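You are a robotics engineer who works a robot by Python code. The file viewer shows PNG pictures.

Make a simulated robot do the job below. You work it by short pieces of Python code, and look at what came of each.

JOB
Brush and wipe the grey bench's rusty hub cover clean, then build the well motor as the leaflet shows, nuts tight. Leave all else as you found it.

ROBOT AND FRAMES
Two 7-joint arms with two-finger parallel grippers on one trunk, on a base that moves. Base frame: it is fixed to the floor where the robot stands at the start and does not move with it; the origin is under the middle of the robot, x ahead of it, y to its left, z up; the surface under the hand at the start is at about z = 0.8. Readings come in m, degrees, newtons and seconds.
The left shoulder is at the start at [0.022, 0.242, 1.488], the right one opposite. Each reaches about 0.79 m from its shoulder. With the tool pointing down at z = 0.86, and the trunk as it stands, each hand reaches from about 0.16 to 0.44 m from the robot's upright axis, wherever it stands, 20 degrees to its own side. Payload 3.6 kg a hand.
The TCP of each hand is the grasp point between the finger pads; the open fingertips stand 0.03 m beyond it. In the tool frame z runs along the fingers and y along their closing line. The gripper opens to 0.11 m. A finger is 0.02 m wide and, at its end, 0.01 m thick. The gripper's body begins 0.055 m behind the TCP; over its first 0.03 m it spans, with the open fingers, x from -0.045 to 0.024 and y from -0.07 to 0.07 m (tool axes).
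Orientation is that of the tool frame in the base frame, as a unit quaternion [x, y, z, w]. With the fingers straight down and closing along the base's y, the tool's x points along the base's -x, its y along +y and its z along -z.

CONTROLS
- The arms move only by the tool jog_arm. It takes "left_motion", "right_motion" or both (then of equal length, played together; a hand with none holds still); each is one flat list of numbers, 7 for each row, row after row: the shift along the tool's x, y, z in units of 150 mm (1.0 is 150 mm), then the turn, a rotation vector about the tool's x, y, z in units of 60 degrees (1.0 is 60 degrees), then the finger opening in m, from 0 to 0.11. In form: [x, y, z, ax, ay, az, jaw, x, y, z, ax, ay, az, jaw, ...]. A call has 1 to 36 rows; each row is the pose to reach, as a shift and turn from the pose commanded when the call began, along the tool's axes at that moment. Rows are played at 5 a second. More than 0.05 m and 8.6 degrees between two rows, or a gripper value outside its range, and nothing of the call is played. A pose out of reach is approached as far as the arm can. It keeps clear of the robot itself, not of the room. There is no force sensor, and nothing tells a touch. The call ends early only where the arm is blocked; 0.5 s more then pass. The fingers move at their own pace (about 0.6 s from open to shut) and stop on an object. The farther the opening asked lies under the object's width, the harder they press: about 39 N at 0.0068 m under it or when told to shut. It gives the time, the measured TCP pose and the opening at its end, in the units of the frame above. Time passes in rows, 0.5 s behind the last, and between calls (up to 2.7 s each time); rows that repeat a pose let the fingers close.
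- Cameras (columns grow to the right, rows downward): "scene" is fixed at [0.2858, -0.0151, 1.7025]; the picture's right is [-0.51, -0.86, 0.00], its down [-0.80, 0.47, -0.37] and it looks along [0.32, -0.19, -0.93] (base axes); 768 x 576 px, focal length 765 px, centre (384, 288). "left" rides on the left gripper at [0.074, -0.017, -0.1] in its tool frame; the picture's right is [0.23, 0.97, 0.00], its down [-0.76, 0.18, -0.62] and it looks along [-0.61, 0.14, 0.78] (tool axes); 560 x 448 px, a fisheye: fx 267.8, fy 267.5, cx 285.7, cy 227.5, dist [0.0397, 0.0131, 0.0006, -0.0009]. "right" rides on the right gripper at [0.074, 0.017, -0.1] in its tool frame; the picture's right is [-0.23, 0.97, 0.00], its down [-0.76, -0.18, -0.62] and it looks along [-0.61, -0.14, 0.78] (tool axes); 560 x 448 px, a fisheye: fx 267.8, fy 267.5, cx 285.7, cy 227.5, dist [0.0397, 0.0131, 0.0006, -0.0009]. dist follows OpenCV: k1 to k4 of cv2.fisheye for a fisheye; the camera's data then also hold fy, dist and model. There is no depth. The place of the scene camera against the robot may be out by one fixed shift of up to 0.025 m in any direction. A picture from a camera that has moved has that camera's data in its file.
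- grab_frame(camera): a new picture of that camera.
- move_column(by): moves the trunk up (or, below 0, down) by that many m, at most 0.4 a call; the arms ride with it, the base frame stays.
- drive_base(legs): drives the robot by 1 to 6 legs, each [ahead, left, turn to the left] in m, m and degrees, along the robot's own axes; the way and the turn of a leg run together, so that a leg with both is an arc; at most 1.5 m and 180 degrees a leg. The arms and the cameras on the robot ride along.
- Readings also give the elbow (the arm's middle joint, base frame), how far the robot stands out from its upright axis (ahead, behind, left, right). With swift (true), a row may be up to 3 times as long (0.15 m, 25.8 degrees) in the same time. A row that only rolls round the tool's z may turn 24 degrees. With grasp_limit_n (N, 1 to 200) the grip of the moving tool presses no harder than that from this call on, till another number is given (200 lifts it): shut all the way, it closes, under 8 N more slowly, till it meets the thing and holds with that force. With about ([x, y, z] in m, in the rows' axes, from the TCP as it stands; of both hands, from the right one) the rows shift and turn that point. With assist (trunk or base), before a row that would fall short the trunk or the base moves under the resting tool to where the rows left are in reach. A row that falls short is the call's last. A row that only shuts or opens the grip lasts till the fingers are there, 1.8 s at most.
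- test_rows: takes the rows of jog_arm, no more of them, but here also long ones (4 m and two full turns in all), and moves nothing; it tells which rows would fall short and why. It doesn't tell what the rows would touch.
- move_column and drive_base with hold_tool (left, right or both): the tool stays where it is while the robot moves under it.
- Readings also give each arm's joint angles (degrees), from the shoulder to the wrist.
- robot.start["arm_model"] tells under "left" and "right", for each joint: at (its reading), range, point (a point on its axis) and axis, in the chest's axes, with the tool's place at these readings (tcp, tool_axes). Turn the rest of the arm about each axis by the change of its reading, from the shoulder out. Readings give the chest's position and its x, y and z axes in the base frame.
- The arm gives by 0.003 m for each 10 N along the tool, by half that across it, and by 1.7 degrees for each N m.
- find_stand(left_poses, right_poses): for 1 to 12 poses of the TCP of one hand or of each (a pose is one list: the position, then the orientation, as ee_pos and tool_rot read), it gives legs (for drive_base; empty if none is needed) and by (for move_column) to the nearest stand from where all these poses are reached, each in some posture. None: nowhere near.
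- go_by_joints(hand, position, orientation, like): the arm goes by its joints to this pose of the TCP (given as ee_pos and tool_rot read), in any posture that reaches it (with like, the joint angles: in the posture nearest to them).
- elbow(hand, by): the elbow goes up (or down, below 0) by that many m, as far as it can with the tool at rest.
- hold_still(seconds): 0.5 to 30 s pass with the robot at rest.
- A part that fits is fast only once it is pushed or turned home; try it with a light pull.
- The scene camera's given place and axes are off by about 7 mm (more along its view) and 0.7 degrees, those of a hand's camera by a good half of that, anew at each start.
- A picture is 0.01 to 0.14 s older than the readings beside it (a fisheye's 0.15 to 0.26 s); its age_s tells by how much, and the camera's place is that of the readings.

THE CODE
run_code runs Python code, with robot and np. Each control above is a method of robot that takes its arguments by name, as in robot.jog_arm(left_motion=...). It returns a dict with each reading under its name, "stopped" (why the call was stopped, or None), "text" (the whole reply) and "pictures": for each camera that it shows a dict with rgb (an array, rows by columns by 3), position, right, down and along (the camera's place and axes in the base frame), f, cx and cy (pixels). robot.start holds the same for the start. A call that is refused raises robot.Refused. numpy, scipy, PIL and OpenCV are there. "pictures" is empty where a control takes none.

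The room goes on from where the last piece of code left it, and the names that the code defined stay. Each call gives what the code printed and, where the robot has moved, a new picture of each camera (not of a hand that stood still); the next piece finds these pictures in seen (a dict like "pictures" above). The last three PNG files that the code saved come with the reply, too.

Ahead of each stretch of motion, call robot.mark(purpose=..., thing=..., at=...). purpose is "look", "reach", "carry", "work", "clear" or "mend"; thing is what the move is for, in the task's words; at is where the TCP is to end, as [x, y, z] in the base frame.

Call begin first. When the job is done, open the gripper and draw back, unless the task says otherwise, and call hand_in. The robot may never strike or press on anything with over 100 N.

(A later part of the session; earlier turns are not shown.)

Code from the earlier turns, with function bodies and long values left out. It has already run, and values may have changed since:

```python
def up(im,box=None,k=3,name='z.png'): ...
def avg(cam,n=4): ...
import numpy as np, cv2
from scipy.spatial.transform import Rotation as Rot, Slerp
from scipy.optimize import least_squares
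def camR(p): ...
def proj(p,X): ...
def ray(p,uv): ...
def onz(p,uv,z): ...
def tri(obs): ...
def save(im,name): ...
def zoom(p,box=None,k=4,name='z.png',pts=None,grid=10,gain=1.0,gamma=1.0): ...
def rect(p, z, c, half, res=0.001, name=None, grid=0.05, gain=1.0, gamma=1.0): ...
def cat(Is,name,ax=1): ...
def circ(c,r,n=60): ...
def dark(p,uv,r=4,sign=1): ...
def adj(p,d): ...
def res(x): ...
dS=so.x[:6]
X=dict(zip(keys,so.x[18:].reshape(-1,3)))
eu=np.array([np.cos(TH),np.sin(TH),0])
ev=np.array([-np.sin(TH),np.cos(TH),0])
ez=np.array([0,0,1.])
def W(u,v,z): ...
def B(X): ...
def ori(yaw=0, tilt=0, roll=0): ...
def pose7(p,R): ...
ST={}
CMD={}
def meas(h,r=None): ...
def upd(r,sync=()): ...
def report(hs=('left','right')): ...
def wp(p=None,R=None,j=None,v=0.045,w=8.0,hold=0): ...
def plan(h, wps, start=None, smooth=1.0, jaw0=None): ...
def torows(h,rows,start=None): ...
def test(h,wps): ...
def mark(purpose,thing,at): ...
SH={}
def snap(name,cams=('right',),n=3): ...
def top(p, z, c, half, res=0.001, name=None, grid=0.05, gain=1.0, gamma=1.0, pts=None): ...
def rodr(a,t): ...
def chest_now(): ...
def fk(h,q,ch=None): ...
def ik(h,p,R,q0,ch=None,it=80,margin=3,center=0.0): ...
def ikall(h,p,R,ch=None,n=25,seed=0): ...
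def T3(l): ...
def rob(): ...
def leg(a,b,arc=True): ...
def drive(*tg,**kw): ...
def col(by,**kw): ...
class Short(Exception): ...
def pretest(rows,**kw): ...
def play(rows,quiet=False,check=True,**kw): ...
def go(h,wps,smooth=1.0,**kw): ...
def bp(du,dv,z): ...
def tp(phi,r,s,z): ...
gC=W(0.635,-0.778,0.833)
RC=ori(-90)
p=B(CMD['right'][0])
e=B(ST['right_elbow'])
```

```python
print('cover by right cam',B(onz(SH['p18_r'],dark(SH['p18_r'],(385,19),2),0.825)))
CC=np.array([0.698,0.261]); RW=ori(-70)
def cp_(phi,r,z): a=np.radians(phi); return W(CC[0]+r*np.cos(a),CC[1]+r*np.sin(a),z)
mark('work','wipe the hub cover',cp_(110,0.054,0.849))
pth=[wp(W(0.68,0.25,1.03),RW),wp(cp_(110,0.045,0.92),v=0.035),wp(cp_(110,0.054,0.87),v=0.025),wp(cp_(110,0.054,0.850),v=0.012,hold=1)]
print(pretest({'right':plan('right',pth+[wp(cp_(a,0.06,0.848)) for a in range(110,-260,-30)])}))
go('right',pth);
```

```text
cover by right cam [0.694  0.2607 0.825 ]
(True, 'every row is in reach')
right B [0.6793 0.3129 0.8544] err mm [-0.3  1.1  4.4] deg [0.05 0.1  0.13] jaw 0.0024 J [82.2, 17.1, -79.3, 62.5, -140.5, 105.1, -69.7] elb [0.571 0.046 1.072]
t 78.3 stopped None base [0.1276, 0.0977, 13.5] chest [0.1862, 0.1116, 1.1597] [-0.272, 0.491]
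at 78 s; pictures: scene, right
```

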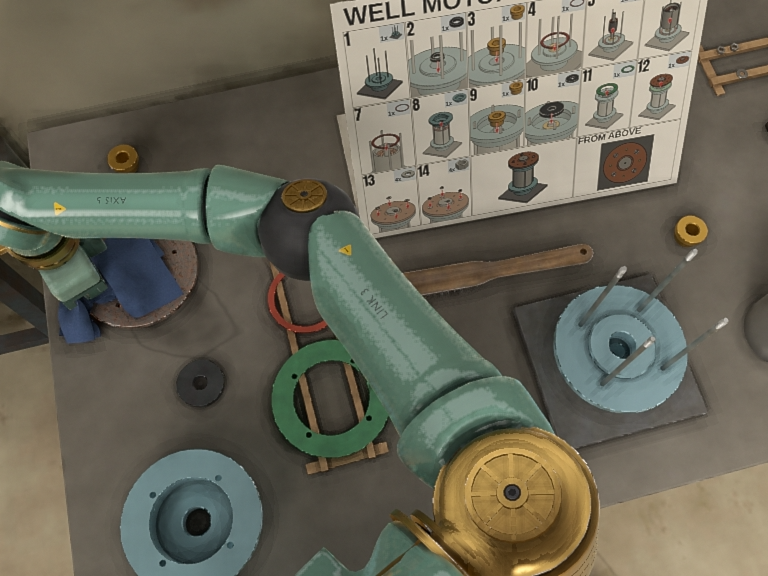

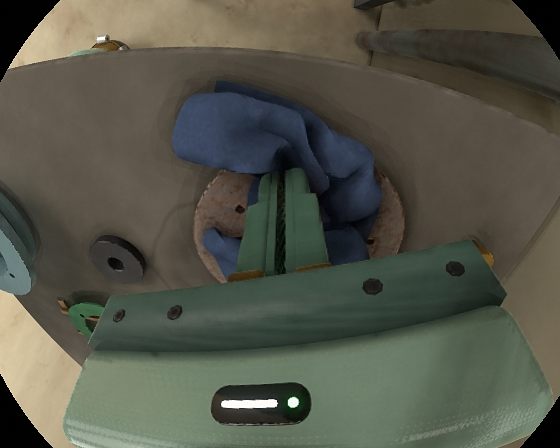

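```python
zw=0.851
mark('work','wipe the hub cover',cp_(290,0.054,zw))
go('right',[wp(cp_(a,0.054,zw),v=0.018) for a in range(125,291,15)])
snap('p19',('right','scene'))
cat([top(SH['p19_r'],0.815,CC,0.12,0.0004,grid=0.02,gain=1.3),top(adj(SH['p19_s'],dS),0.815,CC,0.12,0.0004,grid=0.02,gain=1.3)],'a.png');
```

```text
right B [0.7161 0.2119 0.8534] err mm [-0.3  1.6  2.4] deg [0.   0.26 0.13] jaw 0.0024 J [81.5, 34.1, -80.0, 74.4, -136.7, 103.4, -73.6] elb [ 0.586 -0.048  1.075]
t 81.0 stopped None base [0.1276, 0.0977, 13.5] chest [0.1864, 0.1116, 1.1596] [-0.272, 0.491]
at 81 s; pictures: scene, right, a.png
```

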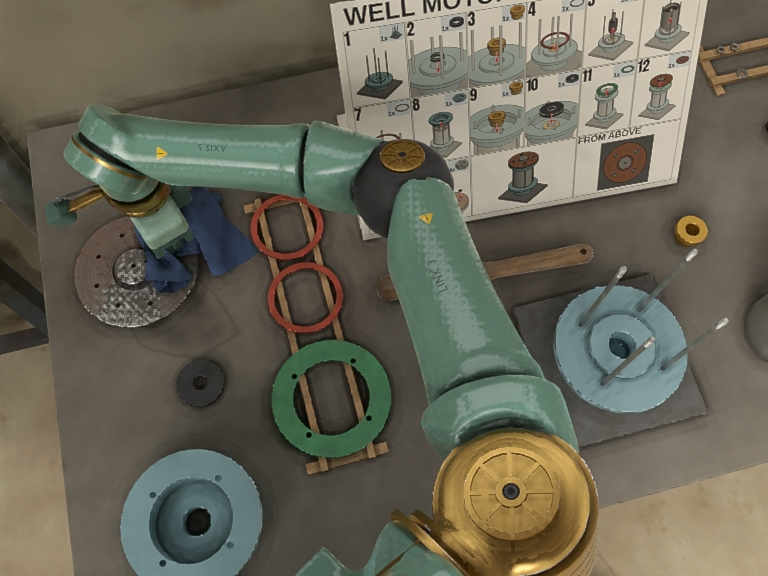

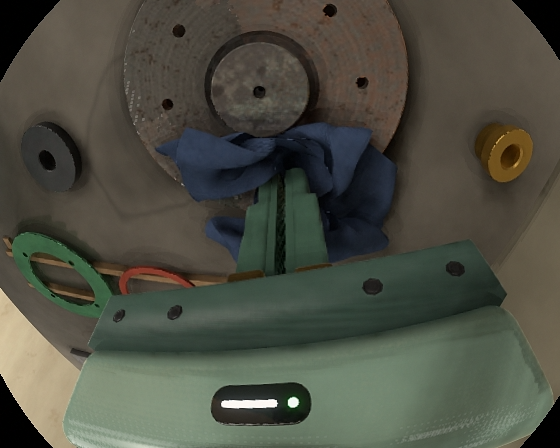

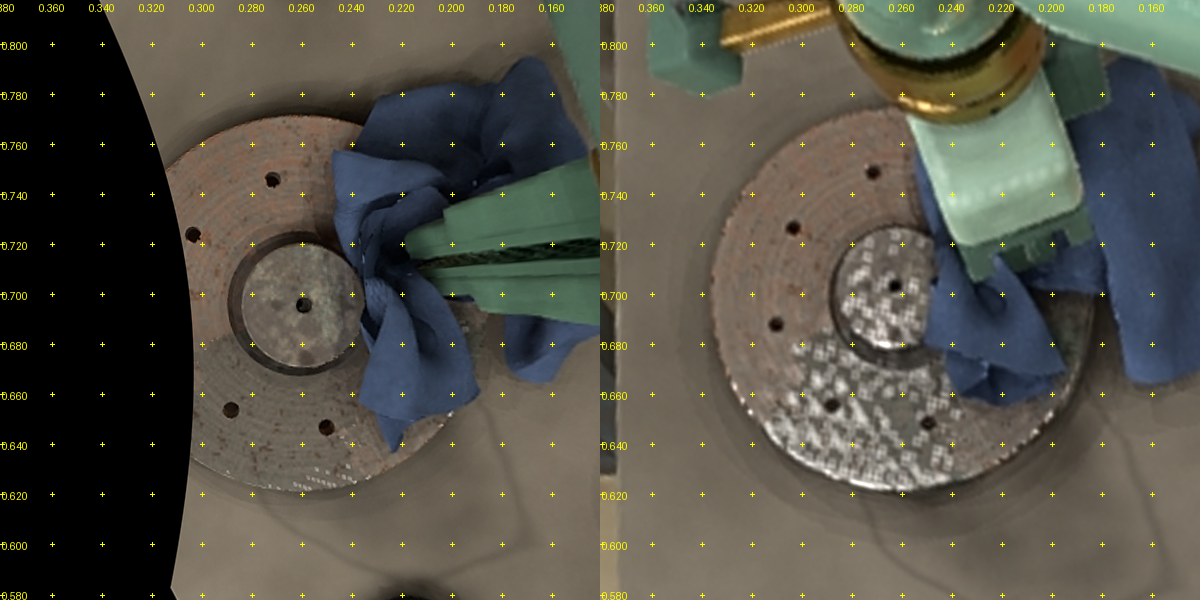

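```python
zw=0.850
mark('work','wipe the hub cover',cp_(290,0.05,zw))
pth=[wp(cp_(a,0.060,zw),v=0.024) for a in range(305,651,15)]+[wp(cp_(a,0.050,zw),v=0.022) for a in range(665,1011,15)]
go('right',pth)
snap('p20',('right','scene'))
cat([top(SH['p20_r'],0.815,CC,0.1,0.0003,grid=0.02,gain=1.3),top(adj(SH['p20_s'],dS),0.815,CC,0.1,0.0003,grid=0.02,gain=1.3)],'a.png');
```

```text
right B [0.7135 0.2157 0.8527] err mm [-1.6  1.7  2.7] deg [-0.15  0.21  0.13] jaw 0.0024 J [82.0, 33.6, -80.8, 74.4, -136.2, 102.9, -72.8] elb [ 0.588 -0.041  1.078]
t 87.7 stopped None base [0.1276, 0.0977, 13.5] chest [0.1871, 0.1111, 1.1593] [-0.272, 0.491]
at 88 s; pictures: scene, right, a.png
```

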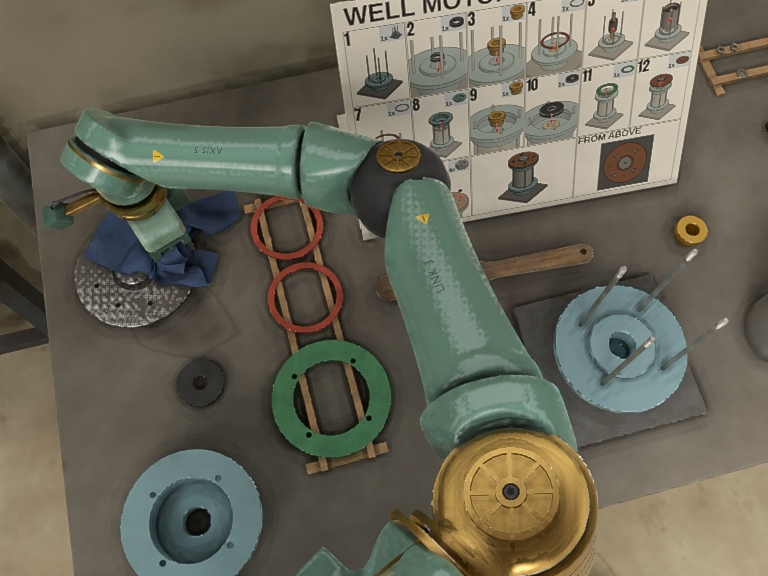

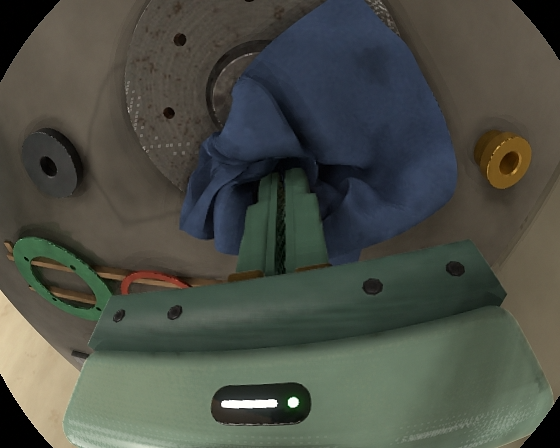

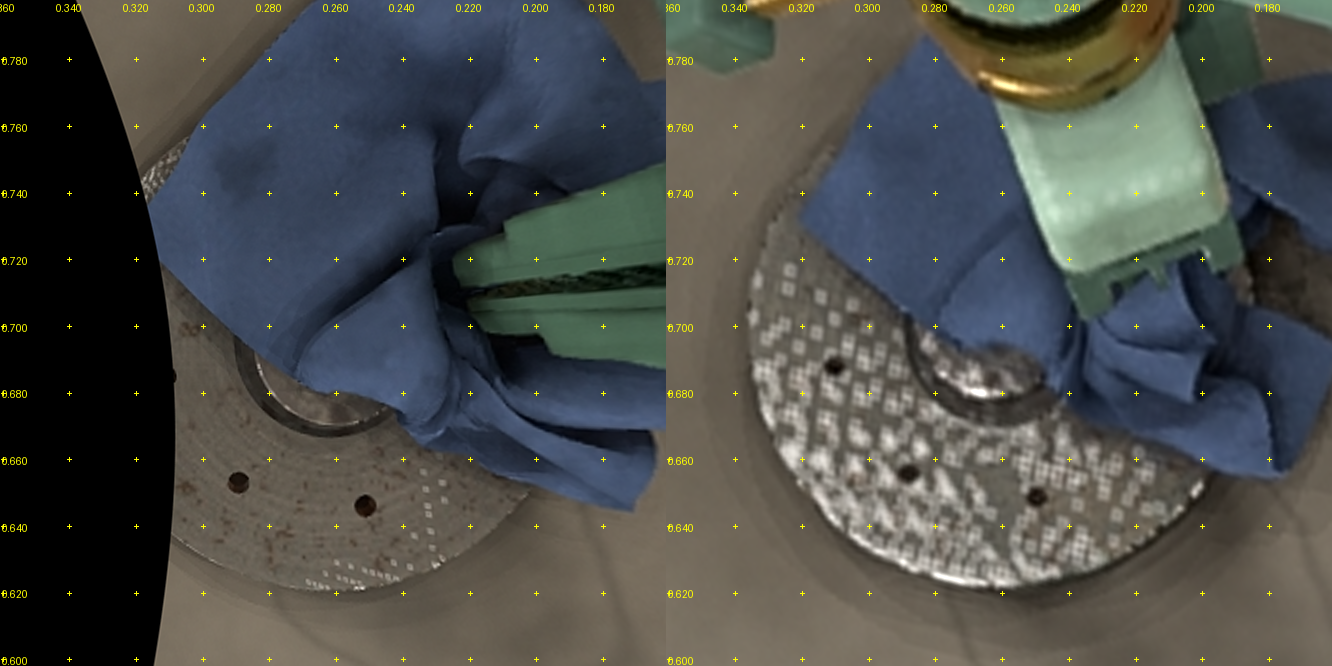

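```python
mark('work','wipe the hub cover',cp_(110,0.055,zw))
go('right',[wp(cp_(a,0.055,zw),v=0.022) for a in range(305,471,15)],quiet=True)
mark('carry','cloth',W(0.62,0.10,1.11))
go('right',[wp(cp_(110,0.045,0.93),v=0.03),wp(W(0.67,0.26,1.05),v=0.04),wp(W(0.61,0.11,1.11),ori(-55),hold=2)])
snap('p21',('right','scene','left'))
cat([top(SH['p21_r'],0.815,CC,0.1,0.0003,grid=0.02,gain=1.3),top(adj(SH['p21_s'],dS),0.815,CC,0.1,0.0003,grid=0.02,gain=1.3),top(SH['p21_l'],0.815,CC,0.1,0.0003,grid=0.02,gain=1.3)],'a.png');
```

```text
right B [0.609  0.1119 1.1106] err mm [-1.   1.9  0.6] deg [-0.29  0.22 -0.29] jaw 0.0024 J [115.1, 55.9, -81.7, 111.2, -124.2, 135.1, -87.6] elb [ 0.571 -0.16   1.213]
t 93.1 stopped None base [0.1276, 0.0978, 13.5] chest [0.1883, 0.1117, 1.1611] [-0.272, 0.491]
at 95 s; pictures: scene, right, a.png
```

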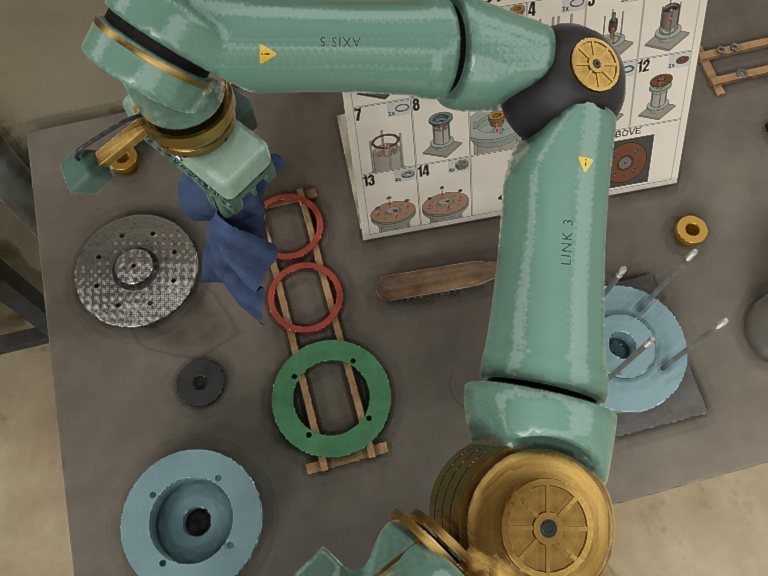

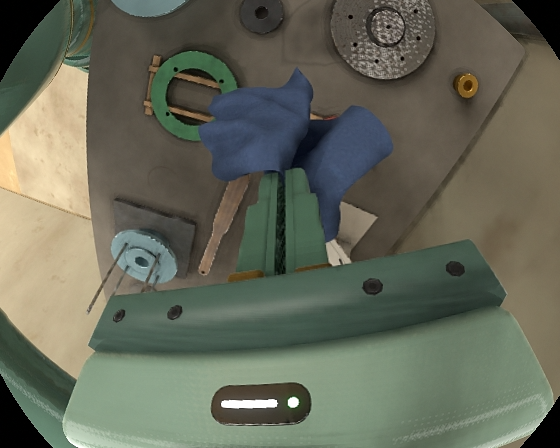

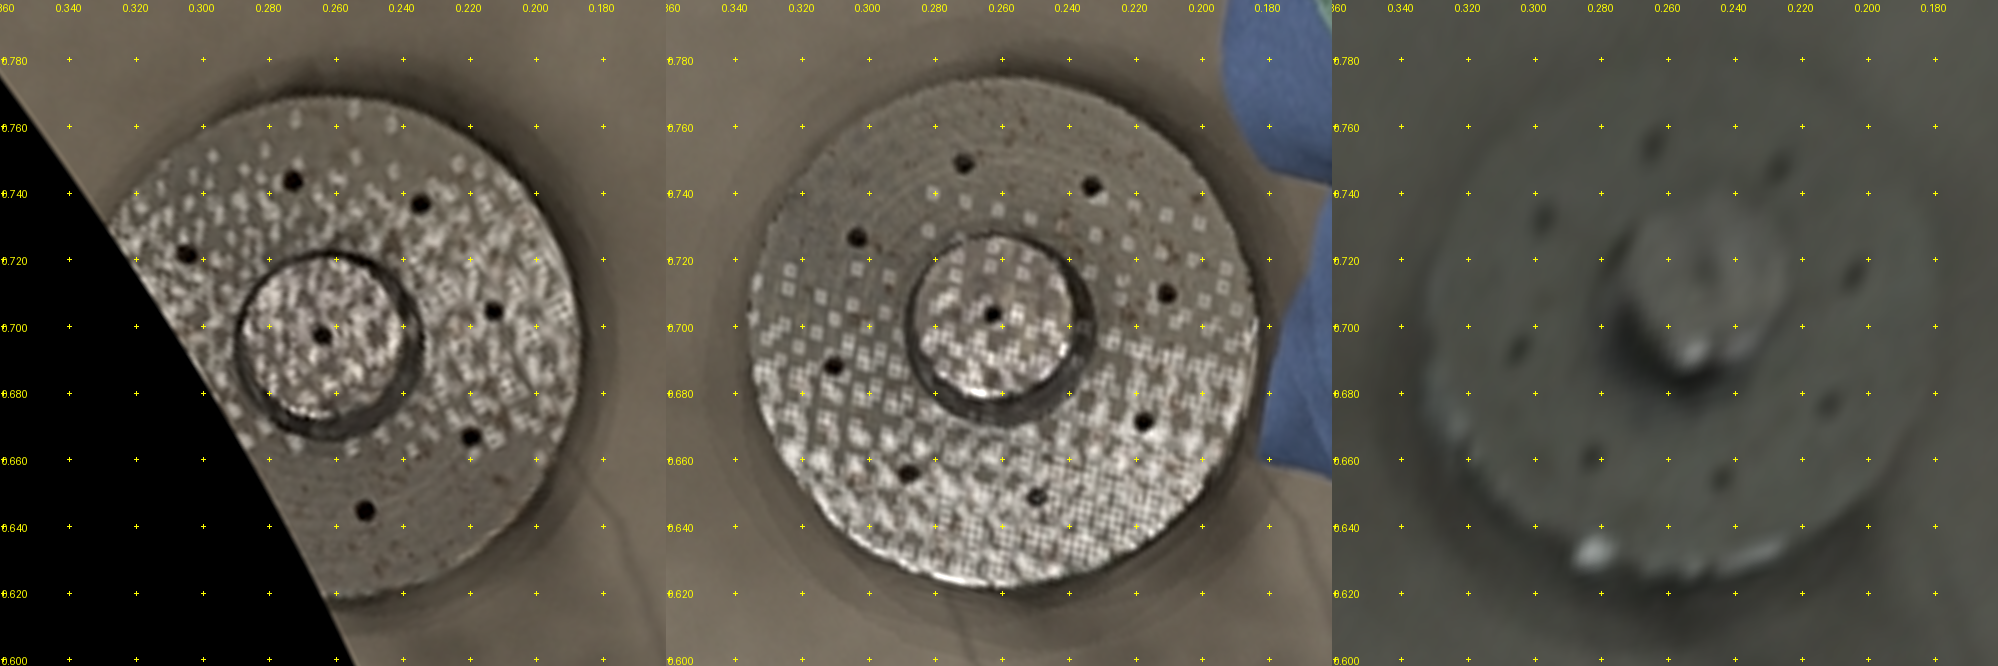

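```python
def sectors(p,c):
    out=[]
    for r0,r1 in ((0.031,0.048),(0.054,0.072)):
        row=[]
        for a0 in range(0,360,20):
            a,rr=np.meshgrid(np.radians(np.linspace(a0,a0+20,10)),np.linspace(r0,r1,10))
            X=(c[0]+rr*np.cos(a))[...,None]*eu+(c[1]+rr*np.sin(a))[...,None]*ev+0.815*ez
            uv=proj(p,X).astype(np.float32); o=cv2.remap(p['rgb'].astype(np.float32),uv[...,0],uv[...,1],cv2.INTER_LINEAR).reshape(-1,3).mean(0); row.append(o[0]/o[1])
        out.append(row)
    return np.array(out)
dusty=sectors(adj(SH['p13_s'],dS),(0.699,0.261)); now=sectors(adj(SH['p21_s'],dS),(0.699,0.261)); print(dusty.round(2)); print(now.round(2))
if now.max()<dusty.min()-0.03:
    mark('carry','cloth',gC)
    drive((0.09,-0.50,14))
    snap('p22',('right','left'))
```

```text
[[1.19 1.17 1.18 1.19 1.19 1.19 1.17 1.19 1.16 1.17 1.18 1.19 1.19 1.18 1.18 1.18 1.2  1.19]
 [1.19 1.19 1.18 1.19 1.17 1.19 1.19 1.19 1.19 1.19 1.18 1.19 1.21 1.18 1.19 1.2  1.19 1.19]]
[[1.06 1.06 1.07 1.06 1.05 1.04 1.04 1.04 1.03 1.03 1.04 1.04 1.05 1.06 1.07 1.07 1.07 1.06]
 [1.07 1.06 1.06 1.05 1.04 1.04 1.04 1.04 1.04 1.04 1.03 1.04 1.05 1.05 1.06 1.07 1.07 1.07]]
legs [[-0.239, -0.584, -15.5]] robot [ 0.0879 -0.5009 13.4   ]
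left B [ 0.4185 -0.1729  1.1199] err mm [0. 0. 0.] deg [0. 0. 0.] jaw 0.0554 J [119.1, 67.0, -79.6, 132.2, 136.7, -109.7, 77.7] elb [0.174 0.053 1.211]
right B [ 0.5755 -0.6569  1.1104] err mm [0. 0. 0.] deg [0. 0. 0.] jaw 0.0024 J [115.1, 55.9, -81.7, 111.2, -124.2, 135.0, -87.7] elb [ 0.464 -0.909  1.214]
t 99.7 stopped None base [-0.0536, -0.5057, -2.6] chest [0.0052, -0.5083, 1.1608] [-0.274, 0.489]
at 102 s; pictures: scene, right, left
```

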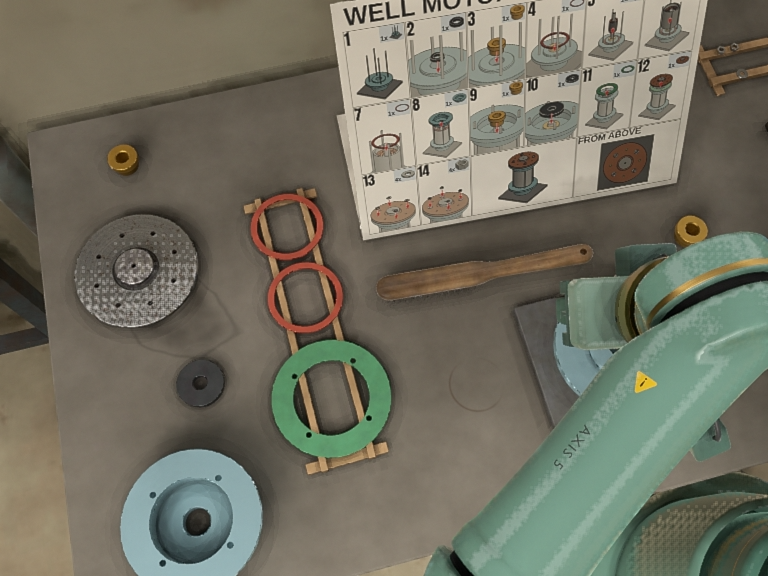

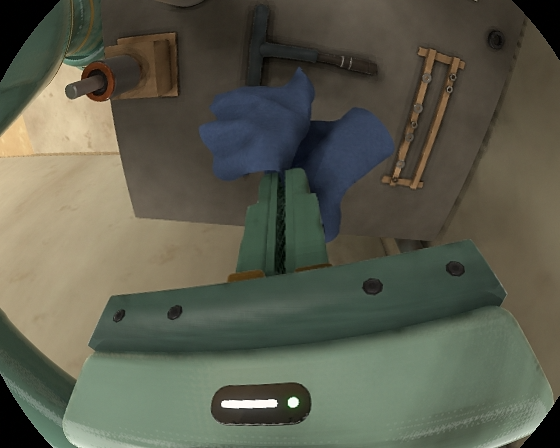

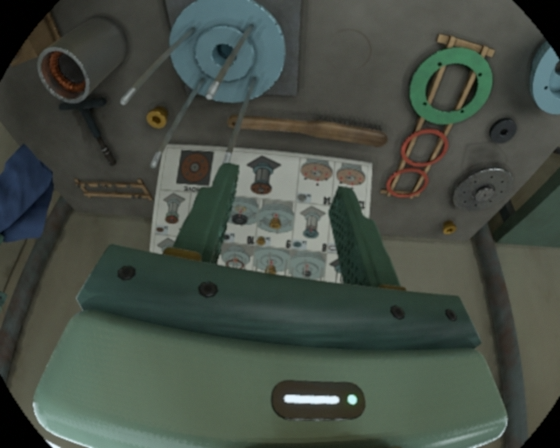

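```python
pC=W(0.625,-0.783,0.85)
mark('carry','cloth',pC)
go('right',[wp(W(0.615,-0.78,1.02),ori(-85),v=0.035),wp(W(0.62,-0.783,0.92),RC,v=0.025),wp(pC,v=0.02,hold=1)])
snap('p23',('right',))
top(SH['p23_r'],0.81,(0.66,-0.78),(0.16,0.17),0.0005,'a.png',grid=0.02,gain=1.6);
```

```text
right B [ 0.6241 -0.7833  0.8509] err mm [-0.9 -0.3  0.9] deg [-0.02  0.16 -0.1 ] jaw 0.0024 J [80.4, 70.1, -87.0, 101.6, -126.8, 91.3, -71.0] elb [ 0.408 -0.963  1.114]
t 105.6 stopped None base [-0.0535, -0.5055, -2.6] chest [0.0052, -0.5078, 1.1608] [-0.274, 0.489]
at 106 s; pictures: scene, right, a.png
```

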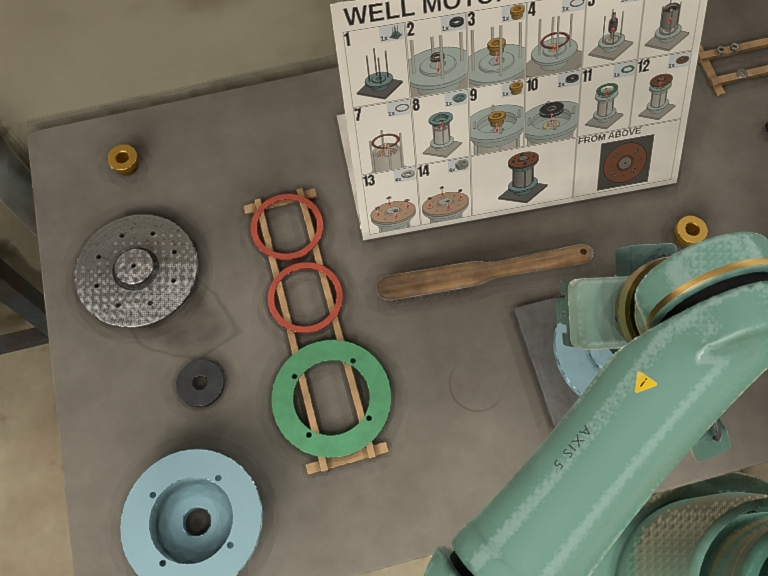

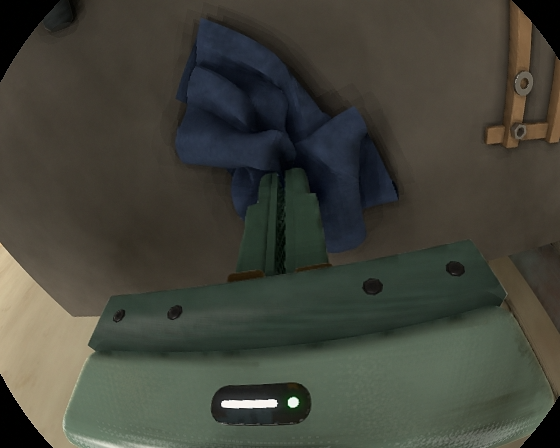

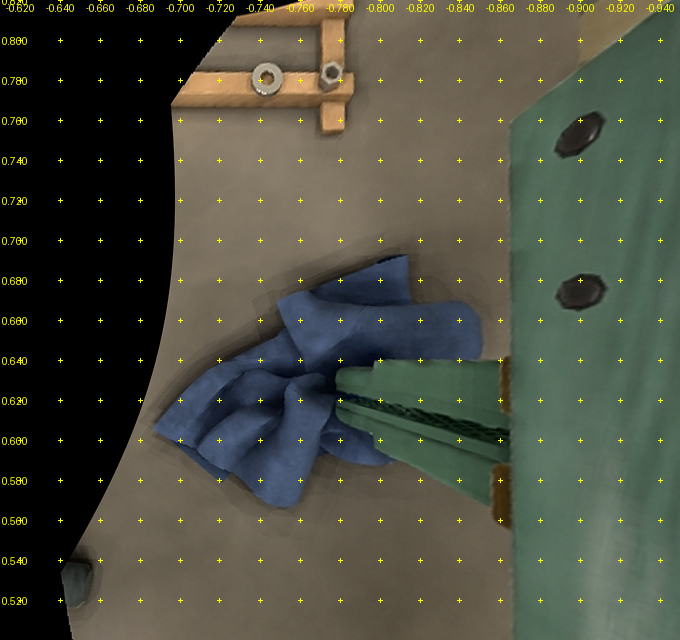

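```python
def boxpts(c,h,Rm=np.eye(3),n=14):
    P=[]; t=np.linspace(-1,1,n)
    for ax in range(3):
        for a in (-1,1):
            for b in (-1,1):
                q=np.zeros((n,3)); q[:,ax]=t; q[:,(ax+1)%3]=a; q[:,(ax+2)%3]=b; P.append(q)
    return np.asarray(c)+(np.concatenate(P)*h)@Rm
def camtool(p):
    t,R=p['tcp']; return R.inv().apply(p['position']-t),camR(p)@R.as_matrix()
for k in ('p0_r','p21_r','p14_r','p0_l','p12_l'): print(k,*camtool(SH[k]))
def overlay(sn,hp,box,k=4):
    t,R=hp['tcp']; cpos,cM=camtool(hp); s=adj(SH[sn],dS)
    sets=[boxpts(cpos-0.016*cM[2],np.array([0.015,0.015,0.016]),cM),boxpts([-0.0105,0,-0.07],np.array([0.0345,0.07,0.015])),
          np.r_[boxpts([0,hp['jaw']/2+0.005,0.0],np.array([0.01,0.005,0.03])),boxpts([0,-hp['jaw']/2-0.005,0.0],np.array([0.01,0.005,0.03]))]]
    return zoom(s,box,k,None,pts=[proj(s,t+R.apply(q)) for q in sets],grid=0,gain=1.2)
cat([overlay('p0_s',SH['p0_r'],(320,320,500,510)),overlay('p21_s',SH['p21_r'],(50,50,300,240))],'a.png')
cat([overlay('p12_s',SH['p12_l'],(60,190,270,440)),overlay('p8_s',SH['p8_l'],(20,140,200,330))],'b.png');
```

```text
p0_r [ 0.0739  0.0173 -0.1005] [[-0.228   0.9737  0.0025]
 [-0.7623 -0.1769 -0.6225]
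 [-0.6057 -0.1439  0.7826]]
p21_r [ 0.0729  0.0179 -0.0995] [[-0.2265  0.974  -0.0013]
 [-0.7628 -0.1782 -0.6216]
 [-0.6057 -0.1398  0.7833]]
p14_r [ 0.0731  0.0166 -0.1002] [[-0.2258  0.9742 -0.001 ]
 [-0.7613 -0.1771 -0.6238]
 [-0.6078 -0.1401  0.7816]]
p0_l [ 0.0733 -0.0188 -0.1009] [[ 0.2274  0.9738  0.0022]
 [-0.7615  0.1792 -0.6229]
 [-0.607   0.14    0.7823]]
p12_l [ 0.0734 -0.0169 -0.1026] [[ 0.2274  0.9738 -0.002 ]
 [-0.7627  0.1768 -0.6221]
 [-0.6054  0.143   0.7829]]
at 106 s; pictures: a.png, b.png
```

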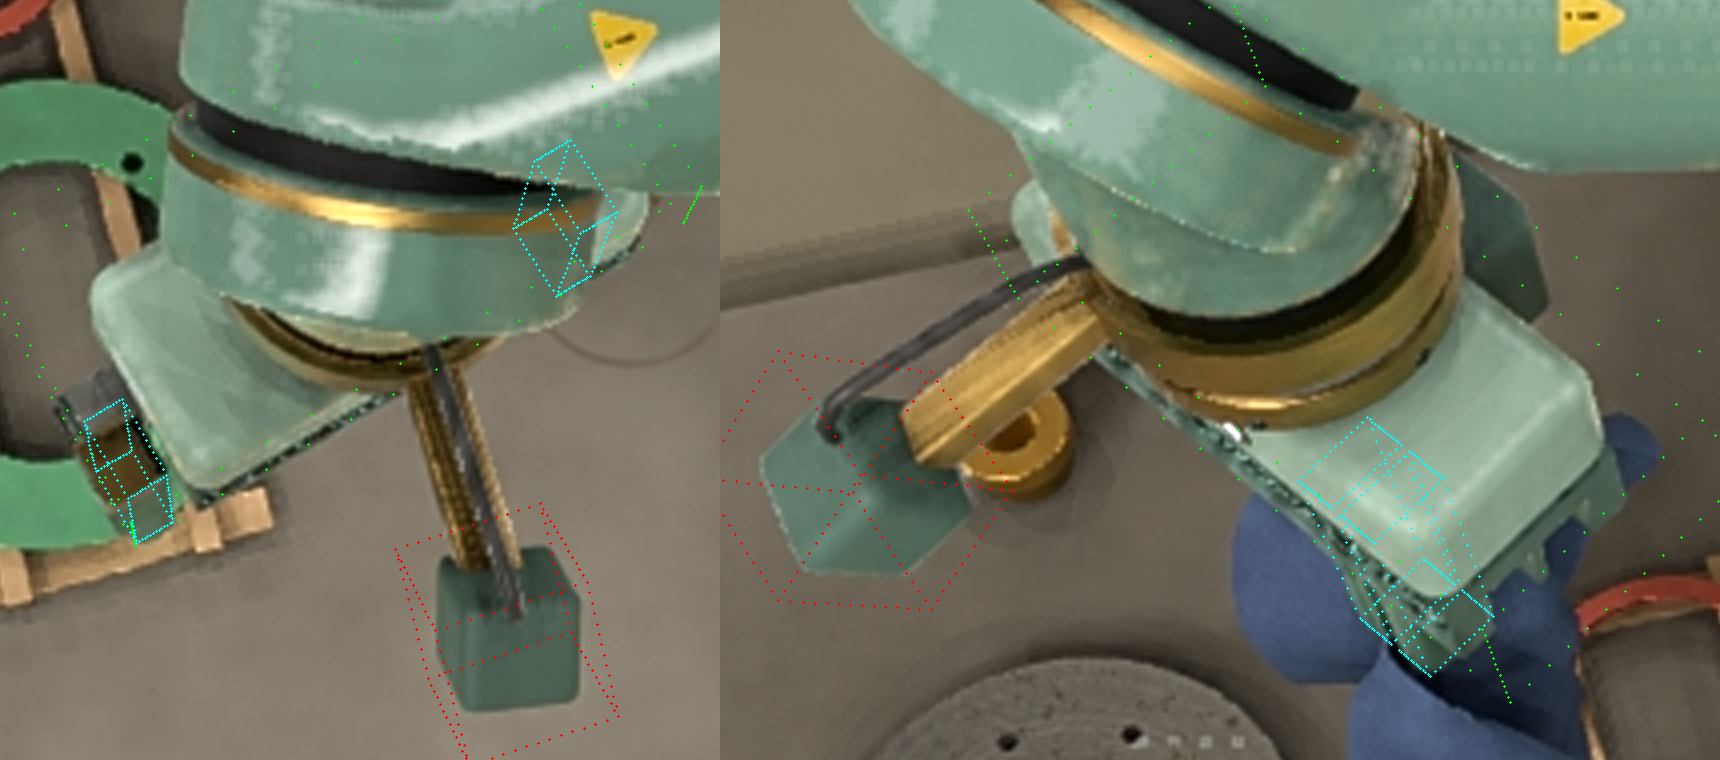

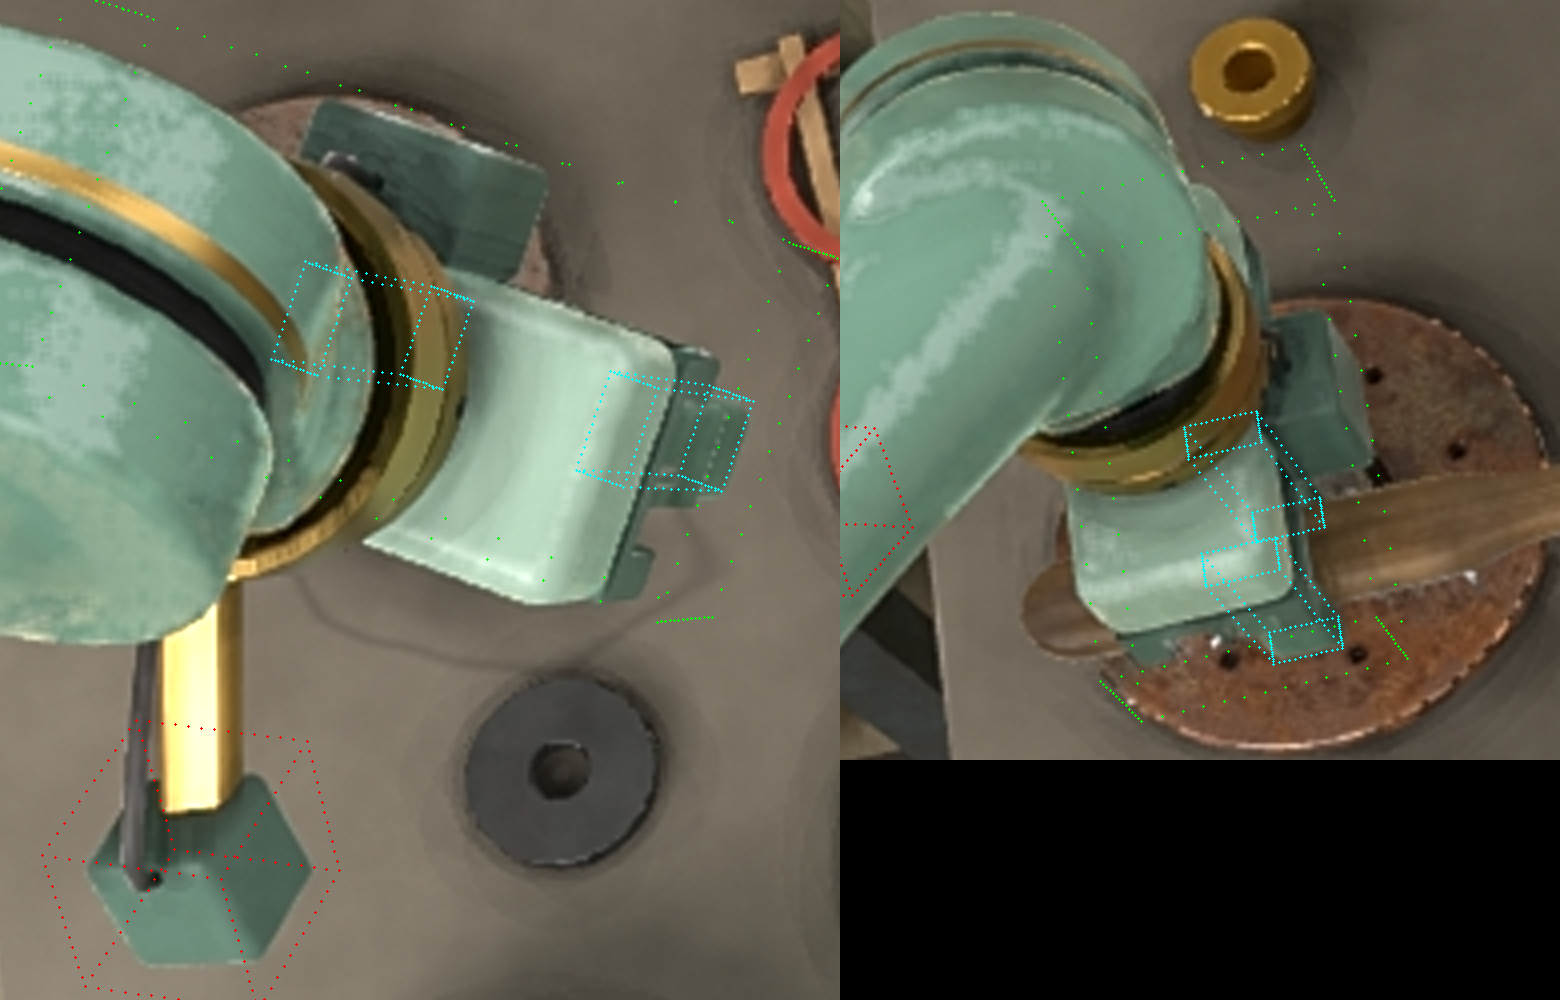

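```python
lib9=r'''
def patch(p,c,n,half,res=0.0001,e1=None):
    # picture resampled on the plane through c with normal n; returns image and a function from (col,row) to 3D
    n=np.asarray(n,float); n=n/np.linalg.norm(n); e1=eu if e1 is None else e1; e1=e1-n*(e1@n); e1=e1/np.linalg.norm(e1); e2=np.cross(n,e1)
    N=int(round(half/res)); s=(N-np.arange(2*N+1))*res; Y,X=np.meshgrid(s,s)
    uv=proj(p,np.asarray(c)+X[...,None]*e1+Y[...,None]*e2).astype(np.float32)
    o=cv2.remap(p['rgb'].astype(np.float32),uv[...,0],uv[...,1],cv2.INTER_CUBIC)
    return o,X,Y,e1,e2,uv
def findhole(p,c,r,search=0.006,n=(0,0,1),sign=1):
    # dark disc of radius r near c: returns pixel, contrast
    res=r/12; o,X,Y,e1,e2,uv=patch(p,c,n,search+2.2*r,res); g=o.mean(2)*sign
    if uv[...,0].min()<1 or uv[...,1].min()<1 or uv[...,0].max()>p['rgb'].shape[1]-2 or uv[...,1].max()>p['rgb'].shape[0]-2: return None,0
    k=int(1.9*12); yy,xx=np.mgrid[-k:k+1,-k:k+1]; T=(1/(1+np.exp(-(np.hypot(xx,yy)-12)/1.5))).astype(np.float32); M=(np.hypot(xx,yy)<=k).astype(np.float32)
    cc=cv2.matchTemplate(g.astype(np.float32),T,cv2.TM_CCOEFF_NORMED,mask=M); cc[~np.isfinite(cc)]=0
    i,j=np.unravel_index(cc.argmax(),cc.shape)
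    if i in(0,cc.shape[0]-1) or j in (0,cc.shape[1]-1): return None,0
    di=0.5*(cc[i-1,j]-cc[i+1,j])/(cc[i-1,j]-2*cc[i,j]+cc[i+1,j]); dj=0.5*(cc[i,j-1]-cc[i,j+1])/(cc[i,j-1]-2*cc[i,j]+cc[i,j+1])
    a=X[0,0]-(i+di+k)*res; b=Y[0,0]-(j+dj+k)*res
    return proj(p,np.asarray(c)+a*e1+b*e2),float(cc[i,j])
'''
open('lib.py','a').write(lib9); exec(lib9)
LM={k:X[k].copy() for k in X if k[0] in 'ge'}
for i in range(8):
    a=np.radians(11.5+45*i); LM['c%d'%i]=W(0.698+0.0508*np.cos(a),0.261+0.0508*np.sin(a),0.815)
OBS=[]
use=['p0_r','p18_r','p19_r','p21_r','p0_l','p2_l','p3_l','p8_l','p11_l','p12_l','p13_l','p18_l','p22_l','p1_s','p13_s']
for nm in use:
    p=SH[nm]; q=adj(p,dS) if nm[-1]=='s' else p; got=[]
    for k,Xk in LM.items():
        d=(Xk-q['position']); 
        if d@camR(q)[2]<0.05: continue
        if nm[-1]!='s' and (np.linalg.norm(d)>0.5): continue
        uv,c=findhole(q,Xk,0.0033,0.009)
        if uv is not None and c>0.8: OBS.append((nm,k,uv)); got.append(k)
    print(nm,got)
```

```text
p0_r ['g_nl', 'g_fl', 'g_fr', 'g_nr', 'e_nr', 'e_nl', 'e_fl', 'e_fr']
p18_r ['g_nl', 'g_fl', 'g_nr', 'c0', 'c5', 'c6', 'c7']
p19_r ['g_nl', 'g_fl', 'g_fr', 'g_nr', 'c0', 'c4']
p21_r ['g_nl', 'g_fl', 'g_nr', 'c0', 'c4', 'c5', 'c6', 'c7']
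p0_l ['g_nl', 'g_fl', 'g_fr', 'g_nr', 'e_nr', 'e_nl', 'e_fl']
p2_l ['g_nl', 'g_fl', 'g_fr', 'g_nr', 'e_fl', 'e_fr', 'c0', 'c5', 'c6', 'c7']
p3_l ['g_fl', 'g_fr', 'g_nr']
p8_l ['g_nl', 'c0', 'c1', 'c4', 'c7']
p11_l ['g_nl', 'g_fl', 'g_fr', 'g_nr', 'e_nr', 'e_fr', 'c0', 'c1', 'c3', 'c6', 'c7']
p12_l ['g_fl', 'g_fr', 'c0', 'c1', 'c2', 'c3', 'c4', 'c5', 'c6', 'c7']
p13_l ['g_nl', 'g_fr', 'g_nr']
p18_l ['e_fl']
p22_l ['g_nl', 'g_fr', 'g_nr']
p1_s ['g_nl', 'g_fl', 'g_fr', 'g_nr', 'e_nr', 'e_fl', 'e_fr', 'c0', 'c1', 'c2', 'c3', 'c4', 'c5', 'c6', 'c7']
p13_s ['g_nl', 'g_fl', 'g_fr', 'g_nr', 'e_nr', 'e_fl', 'e_fr', 'c0', 'c1', 'c2', 'c3', 'c4', 'c5', 'c6', 'c7']
at 106 s; pictures: none, as the robot has not moved
```

```python
lib10=r'''
NOM={'right':(np.array([0.0737,0.0172,-0.1003]),None),'left':(np.array([0.0737,-0.0172,-0.1003]),None)}
for h,s in (('right',1),('left',-1)):
    M=np.array([[-0.2265*s,0.974,0.0],[-0.7622,-0.1773*s,-0.6226],[-0.6064,-0.141*s,0.7826]]); U,S_,V=np.linalg.svd(M); NOM[h]=(NOM[h][0],U@V)
def frame_from_cam(p):
    # tool pose implied by the picture's own camera data
    cp,cM=NOM[p['cam']]; Rm=camR(p).T@cM; return p['position']-Rm@cp,Rot.from_matrix(Rm)
def cam_from_tool(p,t,R,he):
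    cp,cM=NOM[p['cam']]; q=dict(p); q['position']=t+R.apply(cp+he[:3]); M=cM@Rot.from_rotvec(he[3:6]).as_matrix().T@R.as_matrix().T
    q['right'],q['down'],q['along']=M; q['tool']=(t,R); return q
'''
open('lib.py','a').write(lib10); exec(lib10)
def runBA(OBS,LM,mode,sp=0.0005,sr=0.001,sb=0.001,sbh=0.001,verbose=True,extra=None):
    names=sorted({o[0] for o in OBS if o[0][-1]!='s'}); keys=sorted({o[1] for o in OBS})
    stands=[];si={}
    for n in names:
        b=SH[n]['base']; f=[i for i,s in enumerate(stands) if np.abs(s-b).max()<0.0015 or (np.abs(s-b)[:2].max()<0.0007 and abs(s[2]-b[2])<0.15)]
        if not f: stands.append(b); f=[len(stands)-1]
        si[n]=f[0]
    nn=len(names); ns=len(stands)
    def unpack(x):
        return x[:6],{'right':x[6:12],'left':x[12:18]},x[18:18+6*nn].reshape(-1,6),x[18+6*nn:18+6*nn+3*ns].reshape(-1,3),x[18+6*nn+3*ns:].reshape(-1,3)
    base={n:(frame_from_cam(SH[n]) if mode=='cam' else SH[n]['tcp']) for n in names}
    by={}
    for n,k,u in OBS: by.setdefault(n,[]).append((keys.index(k),u))
    by={n:(np.array([a for a,b in v]),np.array([b for a,b in v])) for n,v in by.items()}
    def cams(x):
        ds,he,dp,db,Xs=unpack(x); C={}
        for n in by:
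            if n[-1]=='s': C[n]=adj(SH[n],ds); continue
            t,R=base[n]; d=dp[names.index(n)]; b=db[si[n]]; Rz=Rot.from_rotvec([0,0,b[2]]); o=np.r_[stands[si[n]][:2],0]
            C[n]=cam_from_tool(SH[n],Rz.apply(t-o)+o+[b[0],b[1],0]+d[:3],Rz*Rot.from_rotvec(d[3:])*R,he[SH[n]['cam']])
        return C
    def res(x):
        ds,he,dp,db,Xs=unpack(x); C=cams(x); r=[]
        for n,(ii,uu) in by.items(): r.append(((proj(C[n],Xs[ii])-uu)/0.25).ravel())
        r+=[ds[:3]/0.015,ds[3:]/0.01]+[np.r_[v[:3]/0.003,v[3:]/0.006] for v in he.values()]+[(dp[:,:3]/sp).ravel(),(dp[:,3:]/sr).ravel(),(db[:,:2]/sb).ravel(),db[:,2]/sbh]
        if extra: r.append(extra(dict(zip(keys,Xs)),he))
        return np.concatenate(r)
    x0=np.r_[dS,np.zeros(12+6*nn+3*ns),np.concatenate([LM[k] for k in keys])]
    so=least_squares(res,x0,loss='soft_l1',f_scale=2.0,x_scale=0.001,max_nfev=25); ds,he,dp,db,Xs=unpack(so.x)
    if verbose:
        print(mode,'cost',round(so.cost,1),'nobs',len(OBS)); print('scene',ds); print({k:(v[:3]*1000).round(1).tolist()+np.degrees(v[3:]).round(2).tolist() for k,v in he.items()})
        print('pose rms mm/deg',(dp[:,:3].std()*1000).round(2),np.degrees(dp[:,3:].std()).round(3)); print('stands',[((b[:2]*1000).round(1).tolist(),np.degrees(b[2]).round(2)) for b in db])
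    return dict(ds=ds,he=he,LM=dict(zip(keys,Xs)),C=cams(so.x),dp=dict(zip(names,dp)),cost=so.cost)
for mode in ('cam','tcp'):
    ba=runBA(OBS,LM,mode)
    if mode=='cam': ba0=ba
for k,v in ba0['LM'].items(): print(k,B(v))
for n,d in ba0['dp'].items(): print(n,(d[:3]*1000).round(1),np.degrees(d[3:]).round(2),np.round(max(np.abs(proj(ba0['C'][n],ba0['LM'][k])-u).max() for m,k,u in OBS if m==n),2))
```

```text
Traceback (most recent call last):
  File "code44", line 48, in <module>
    ba=runBA(OBS,LM,mode)
  File "code44", line 18, in runBA
    b=SH[n]['base']; f=[i for i,s in enumerate(stands) if np.abs(s-b).max()<0.0015 or (np.abs(s-b)[:2].max()<0.0007 and abs(s[2]-b[2])<0.15)]
      ~~~~~^^^^^^^^
KeyError: 'base'
at 106 s; pictures: none, as the robot has not moved
```

```python
for n in ('p0_r','p0_l','p0_s'): SH[n]['base']=np.array([-0.0038,-0.0012,0.0])
for mode in ('cam','tcp'):
    ba=runBA(OBS,LM,mode)
    if mode=='cam': ba0=ba
for k,v in ba0['LM'].items(): print(k,B(v))
for n,d in ba0['dp'].items(): print(n,(d[:3]*1000).round(1),np.degrees(d[3:]).round(2),np.round(max(np.abs(proj(ba0['C'][n],ba0['LM'][k])-u).max() for m,k,u in OBS if m==n),2))
```

```text
cam cost 147.4 nobs 112
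scene [-0.0138  0.0004 -0.0089 -0.003   0.0121  0.0022]
{'right': [-0.6, -0.3, -0.3, -0.2, -0.27, 0.03], 'left': [1.8, 0.9, -0.3, -0.18, 0.21, -0.02]}
pose rms mm/deg 0.36 0.034
stands [([-0.1, -0.6], np.float64(-0.01)), ([-0.8, -0.7], np.float64(-0.01)), ([0.6, 1.5], np.float64(0.02)), ([0.0, 0.0], np.float64(-0.01)), ([0.3, -0.0], np.float64(-0.0))]
tcp cost 150.9 nobs 112
scene [-0.0137  0.0008 -0.0076 -0.0017  0.0119  0.0012]
{'right': [-1.2, 0.8, -1.4, -0.23, -0.16, 0.11], 'left': [0.5, 1.0, -2.2, -0.2, 0.3, 0.01]}
pose rms mm/deg 0.44 0.029
stands [([0.0, -1.0], np.float64(-0.02)), ([-0.7, 0.4], np.float64(0.02)), ([1.7, 1.3], np.float64(-0.01)), ([-0.2, 0.1], np.float64(-0.02)), ([-0.3, -0.8], np.float64(-0.01))]
c0 [0.7478 0.2708 0.8129]
c1 [0.7272 0.3032 0.8109]
c2 [0.6894 0.3111 0.8093]
c3 [0.6553 0.2881 0.813 ]
c4 [0.6473 0.2494 0.8142]
c5 [0.6698 0.2177 0.8136]
c6 [0.7084 0.2106 0.8129]
c7 [0.7406 0.2326 0.8126]
e_fl [0.4162 0.2731 0.8386]
e_fr [0.4163 0.2015 0.8385]
e_nl [0.3443 0.2733 0.8385]
e_nr [0.3443 0.2014 0.8388]
g_fl [0.5154 0.0983 0.809 ]
g_fr [0.5168 0.0263 0.809 ]
g_nl [0.4435 0.0968 0.8086]
g_nr [0.445  0.025  0.8089]
p0_l [ 0.1 -0.1 -0.3] [ 0.03  0.01 -0.01] 0.23
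p0_r [-0.1 -0.  -0.2] [-0.02  0.    0.02] 0.17
p11_l [ 1.   0.3 -0.3] [ 0.01 -0.05  0.03] 0.33
p12_l [-0.2 -0.1  0.4] [ 0.01 -0.02 -0.06] 0.3
p13_l [0.1 0.3 0.2] [ 0.03 -0.02 -0.01] 0.12
p18_l [-0.1  0.1 -0.1] [ 0.02  0.01 -0.01] 0.07
p18_r [ 0.2  0.2 -0.2] [ 0.01 -0.02 -0.02] 0.24
p19_r [0.1 0.3 0.1] [ 0.02 -0.03  0.02] 0.24
p21_r [-0.2 -0.7  0.3] [-0.04  0.02 -0.02] 0.36
p22_l [ 0.1 -0.   0.2] [ 0.01 -0.01  0.  ] 0.22
p2_l [ 0.2 -0.3  0.4] [-0.01 -0.02 -0.02] 0.41
p3_l [-1.1  0.6 -0.1] [0.05 0.07 0.04] 0.74
p8_l [-0.2 -0.8 -0.3] [-0.04  0.12  0.06] 10.12
at 106 s; pictures: none, as the robot has not moved
```

```python
OBS=[o for o in OBS if not(o[0]=='p8_l' and o[1] in('c1',)) and np.abs(proj(ba0['C'][o[0]],ba0['LM'][o[1]])-o[2]).max()<3]
def geo(X,he):
    r=[]; c=[X[k] for k in X if k[0]=='c' and len(k)==2]; c=np.array(c); m=c.mean(0)
    r+=list((c[:,2]-m[2])/0.0002)
    return np.array(r)
ba=runBA(OBS,ba0['LM'],'cam',extra=geo); HE=ba['he']; dS=ba['ds']
print({k:B(v) for k,v in ba['LM'].items() if k[0]=='c'})
def cal(p):
    if isinstance(p,str): p=SH[p]
    if p['cam']=='scene': return adj(p,dS)
    return cam_from_tool(p,*frame_from_cam(p),HE[p['cam']])
cat([top(cal(n),0.806,(0.875,-0.505),0.04,0.0002,grid=0.01,gain=2.2) for n in ('p17_r','p22_r','p1_r','p3_r')],'a.png')
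cat([top(cal(n),0.868,(0.443,-0.272),0.06,0.00025,grid=0.01,gain=1.4) for n in ('p1_s','p0_r','p1_r','p22_l')],'b.png')
```

```text
cam cost 65.2 nobs 110
scene [-0.0138  0.0001 -0.0094 -0.0027  0.0119  0.0025]
{'right': [-0.6, 0.4, 0.2, -0.1, -0.32, 0.07], 'left': [1.6, 0.2, -0.4, -0.28, 0.24, -0.03]}
pose rms mm/deg 0.37 0.03
stands [([-0.1, -0.5], np.float64(-0.0)), ([-0.8, -0.6], np.float64(-0.02)), ([0.6, 1.3], np.float64(0.01)), ([0.1, 0.1], np.float64(-0.01)), ([0.3, -0.1], np.float64(-0.01))]
{'c0': array([0.7477, 0.2708, 0.8133]), 'c1': array([0.7256, 0.3028, 0.8134]), 'c2': array([0.6873, 0.3101, 0.8134]), 'c3': array([0.6552, 0.2881, 0.8134]), 'c4': array([0.6479, 0.2496, 0.8135]), 'c5': array([0.67  , 0.2178, 0.8134]), 'c6': array([0.7082, 0.2107, 0.8133]), 'c7': array([0.7403, 0.2326, 0.8133])}
at 106 s; pictures: a.png, b.png
```

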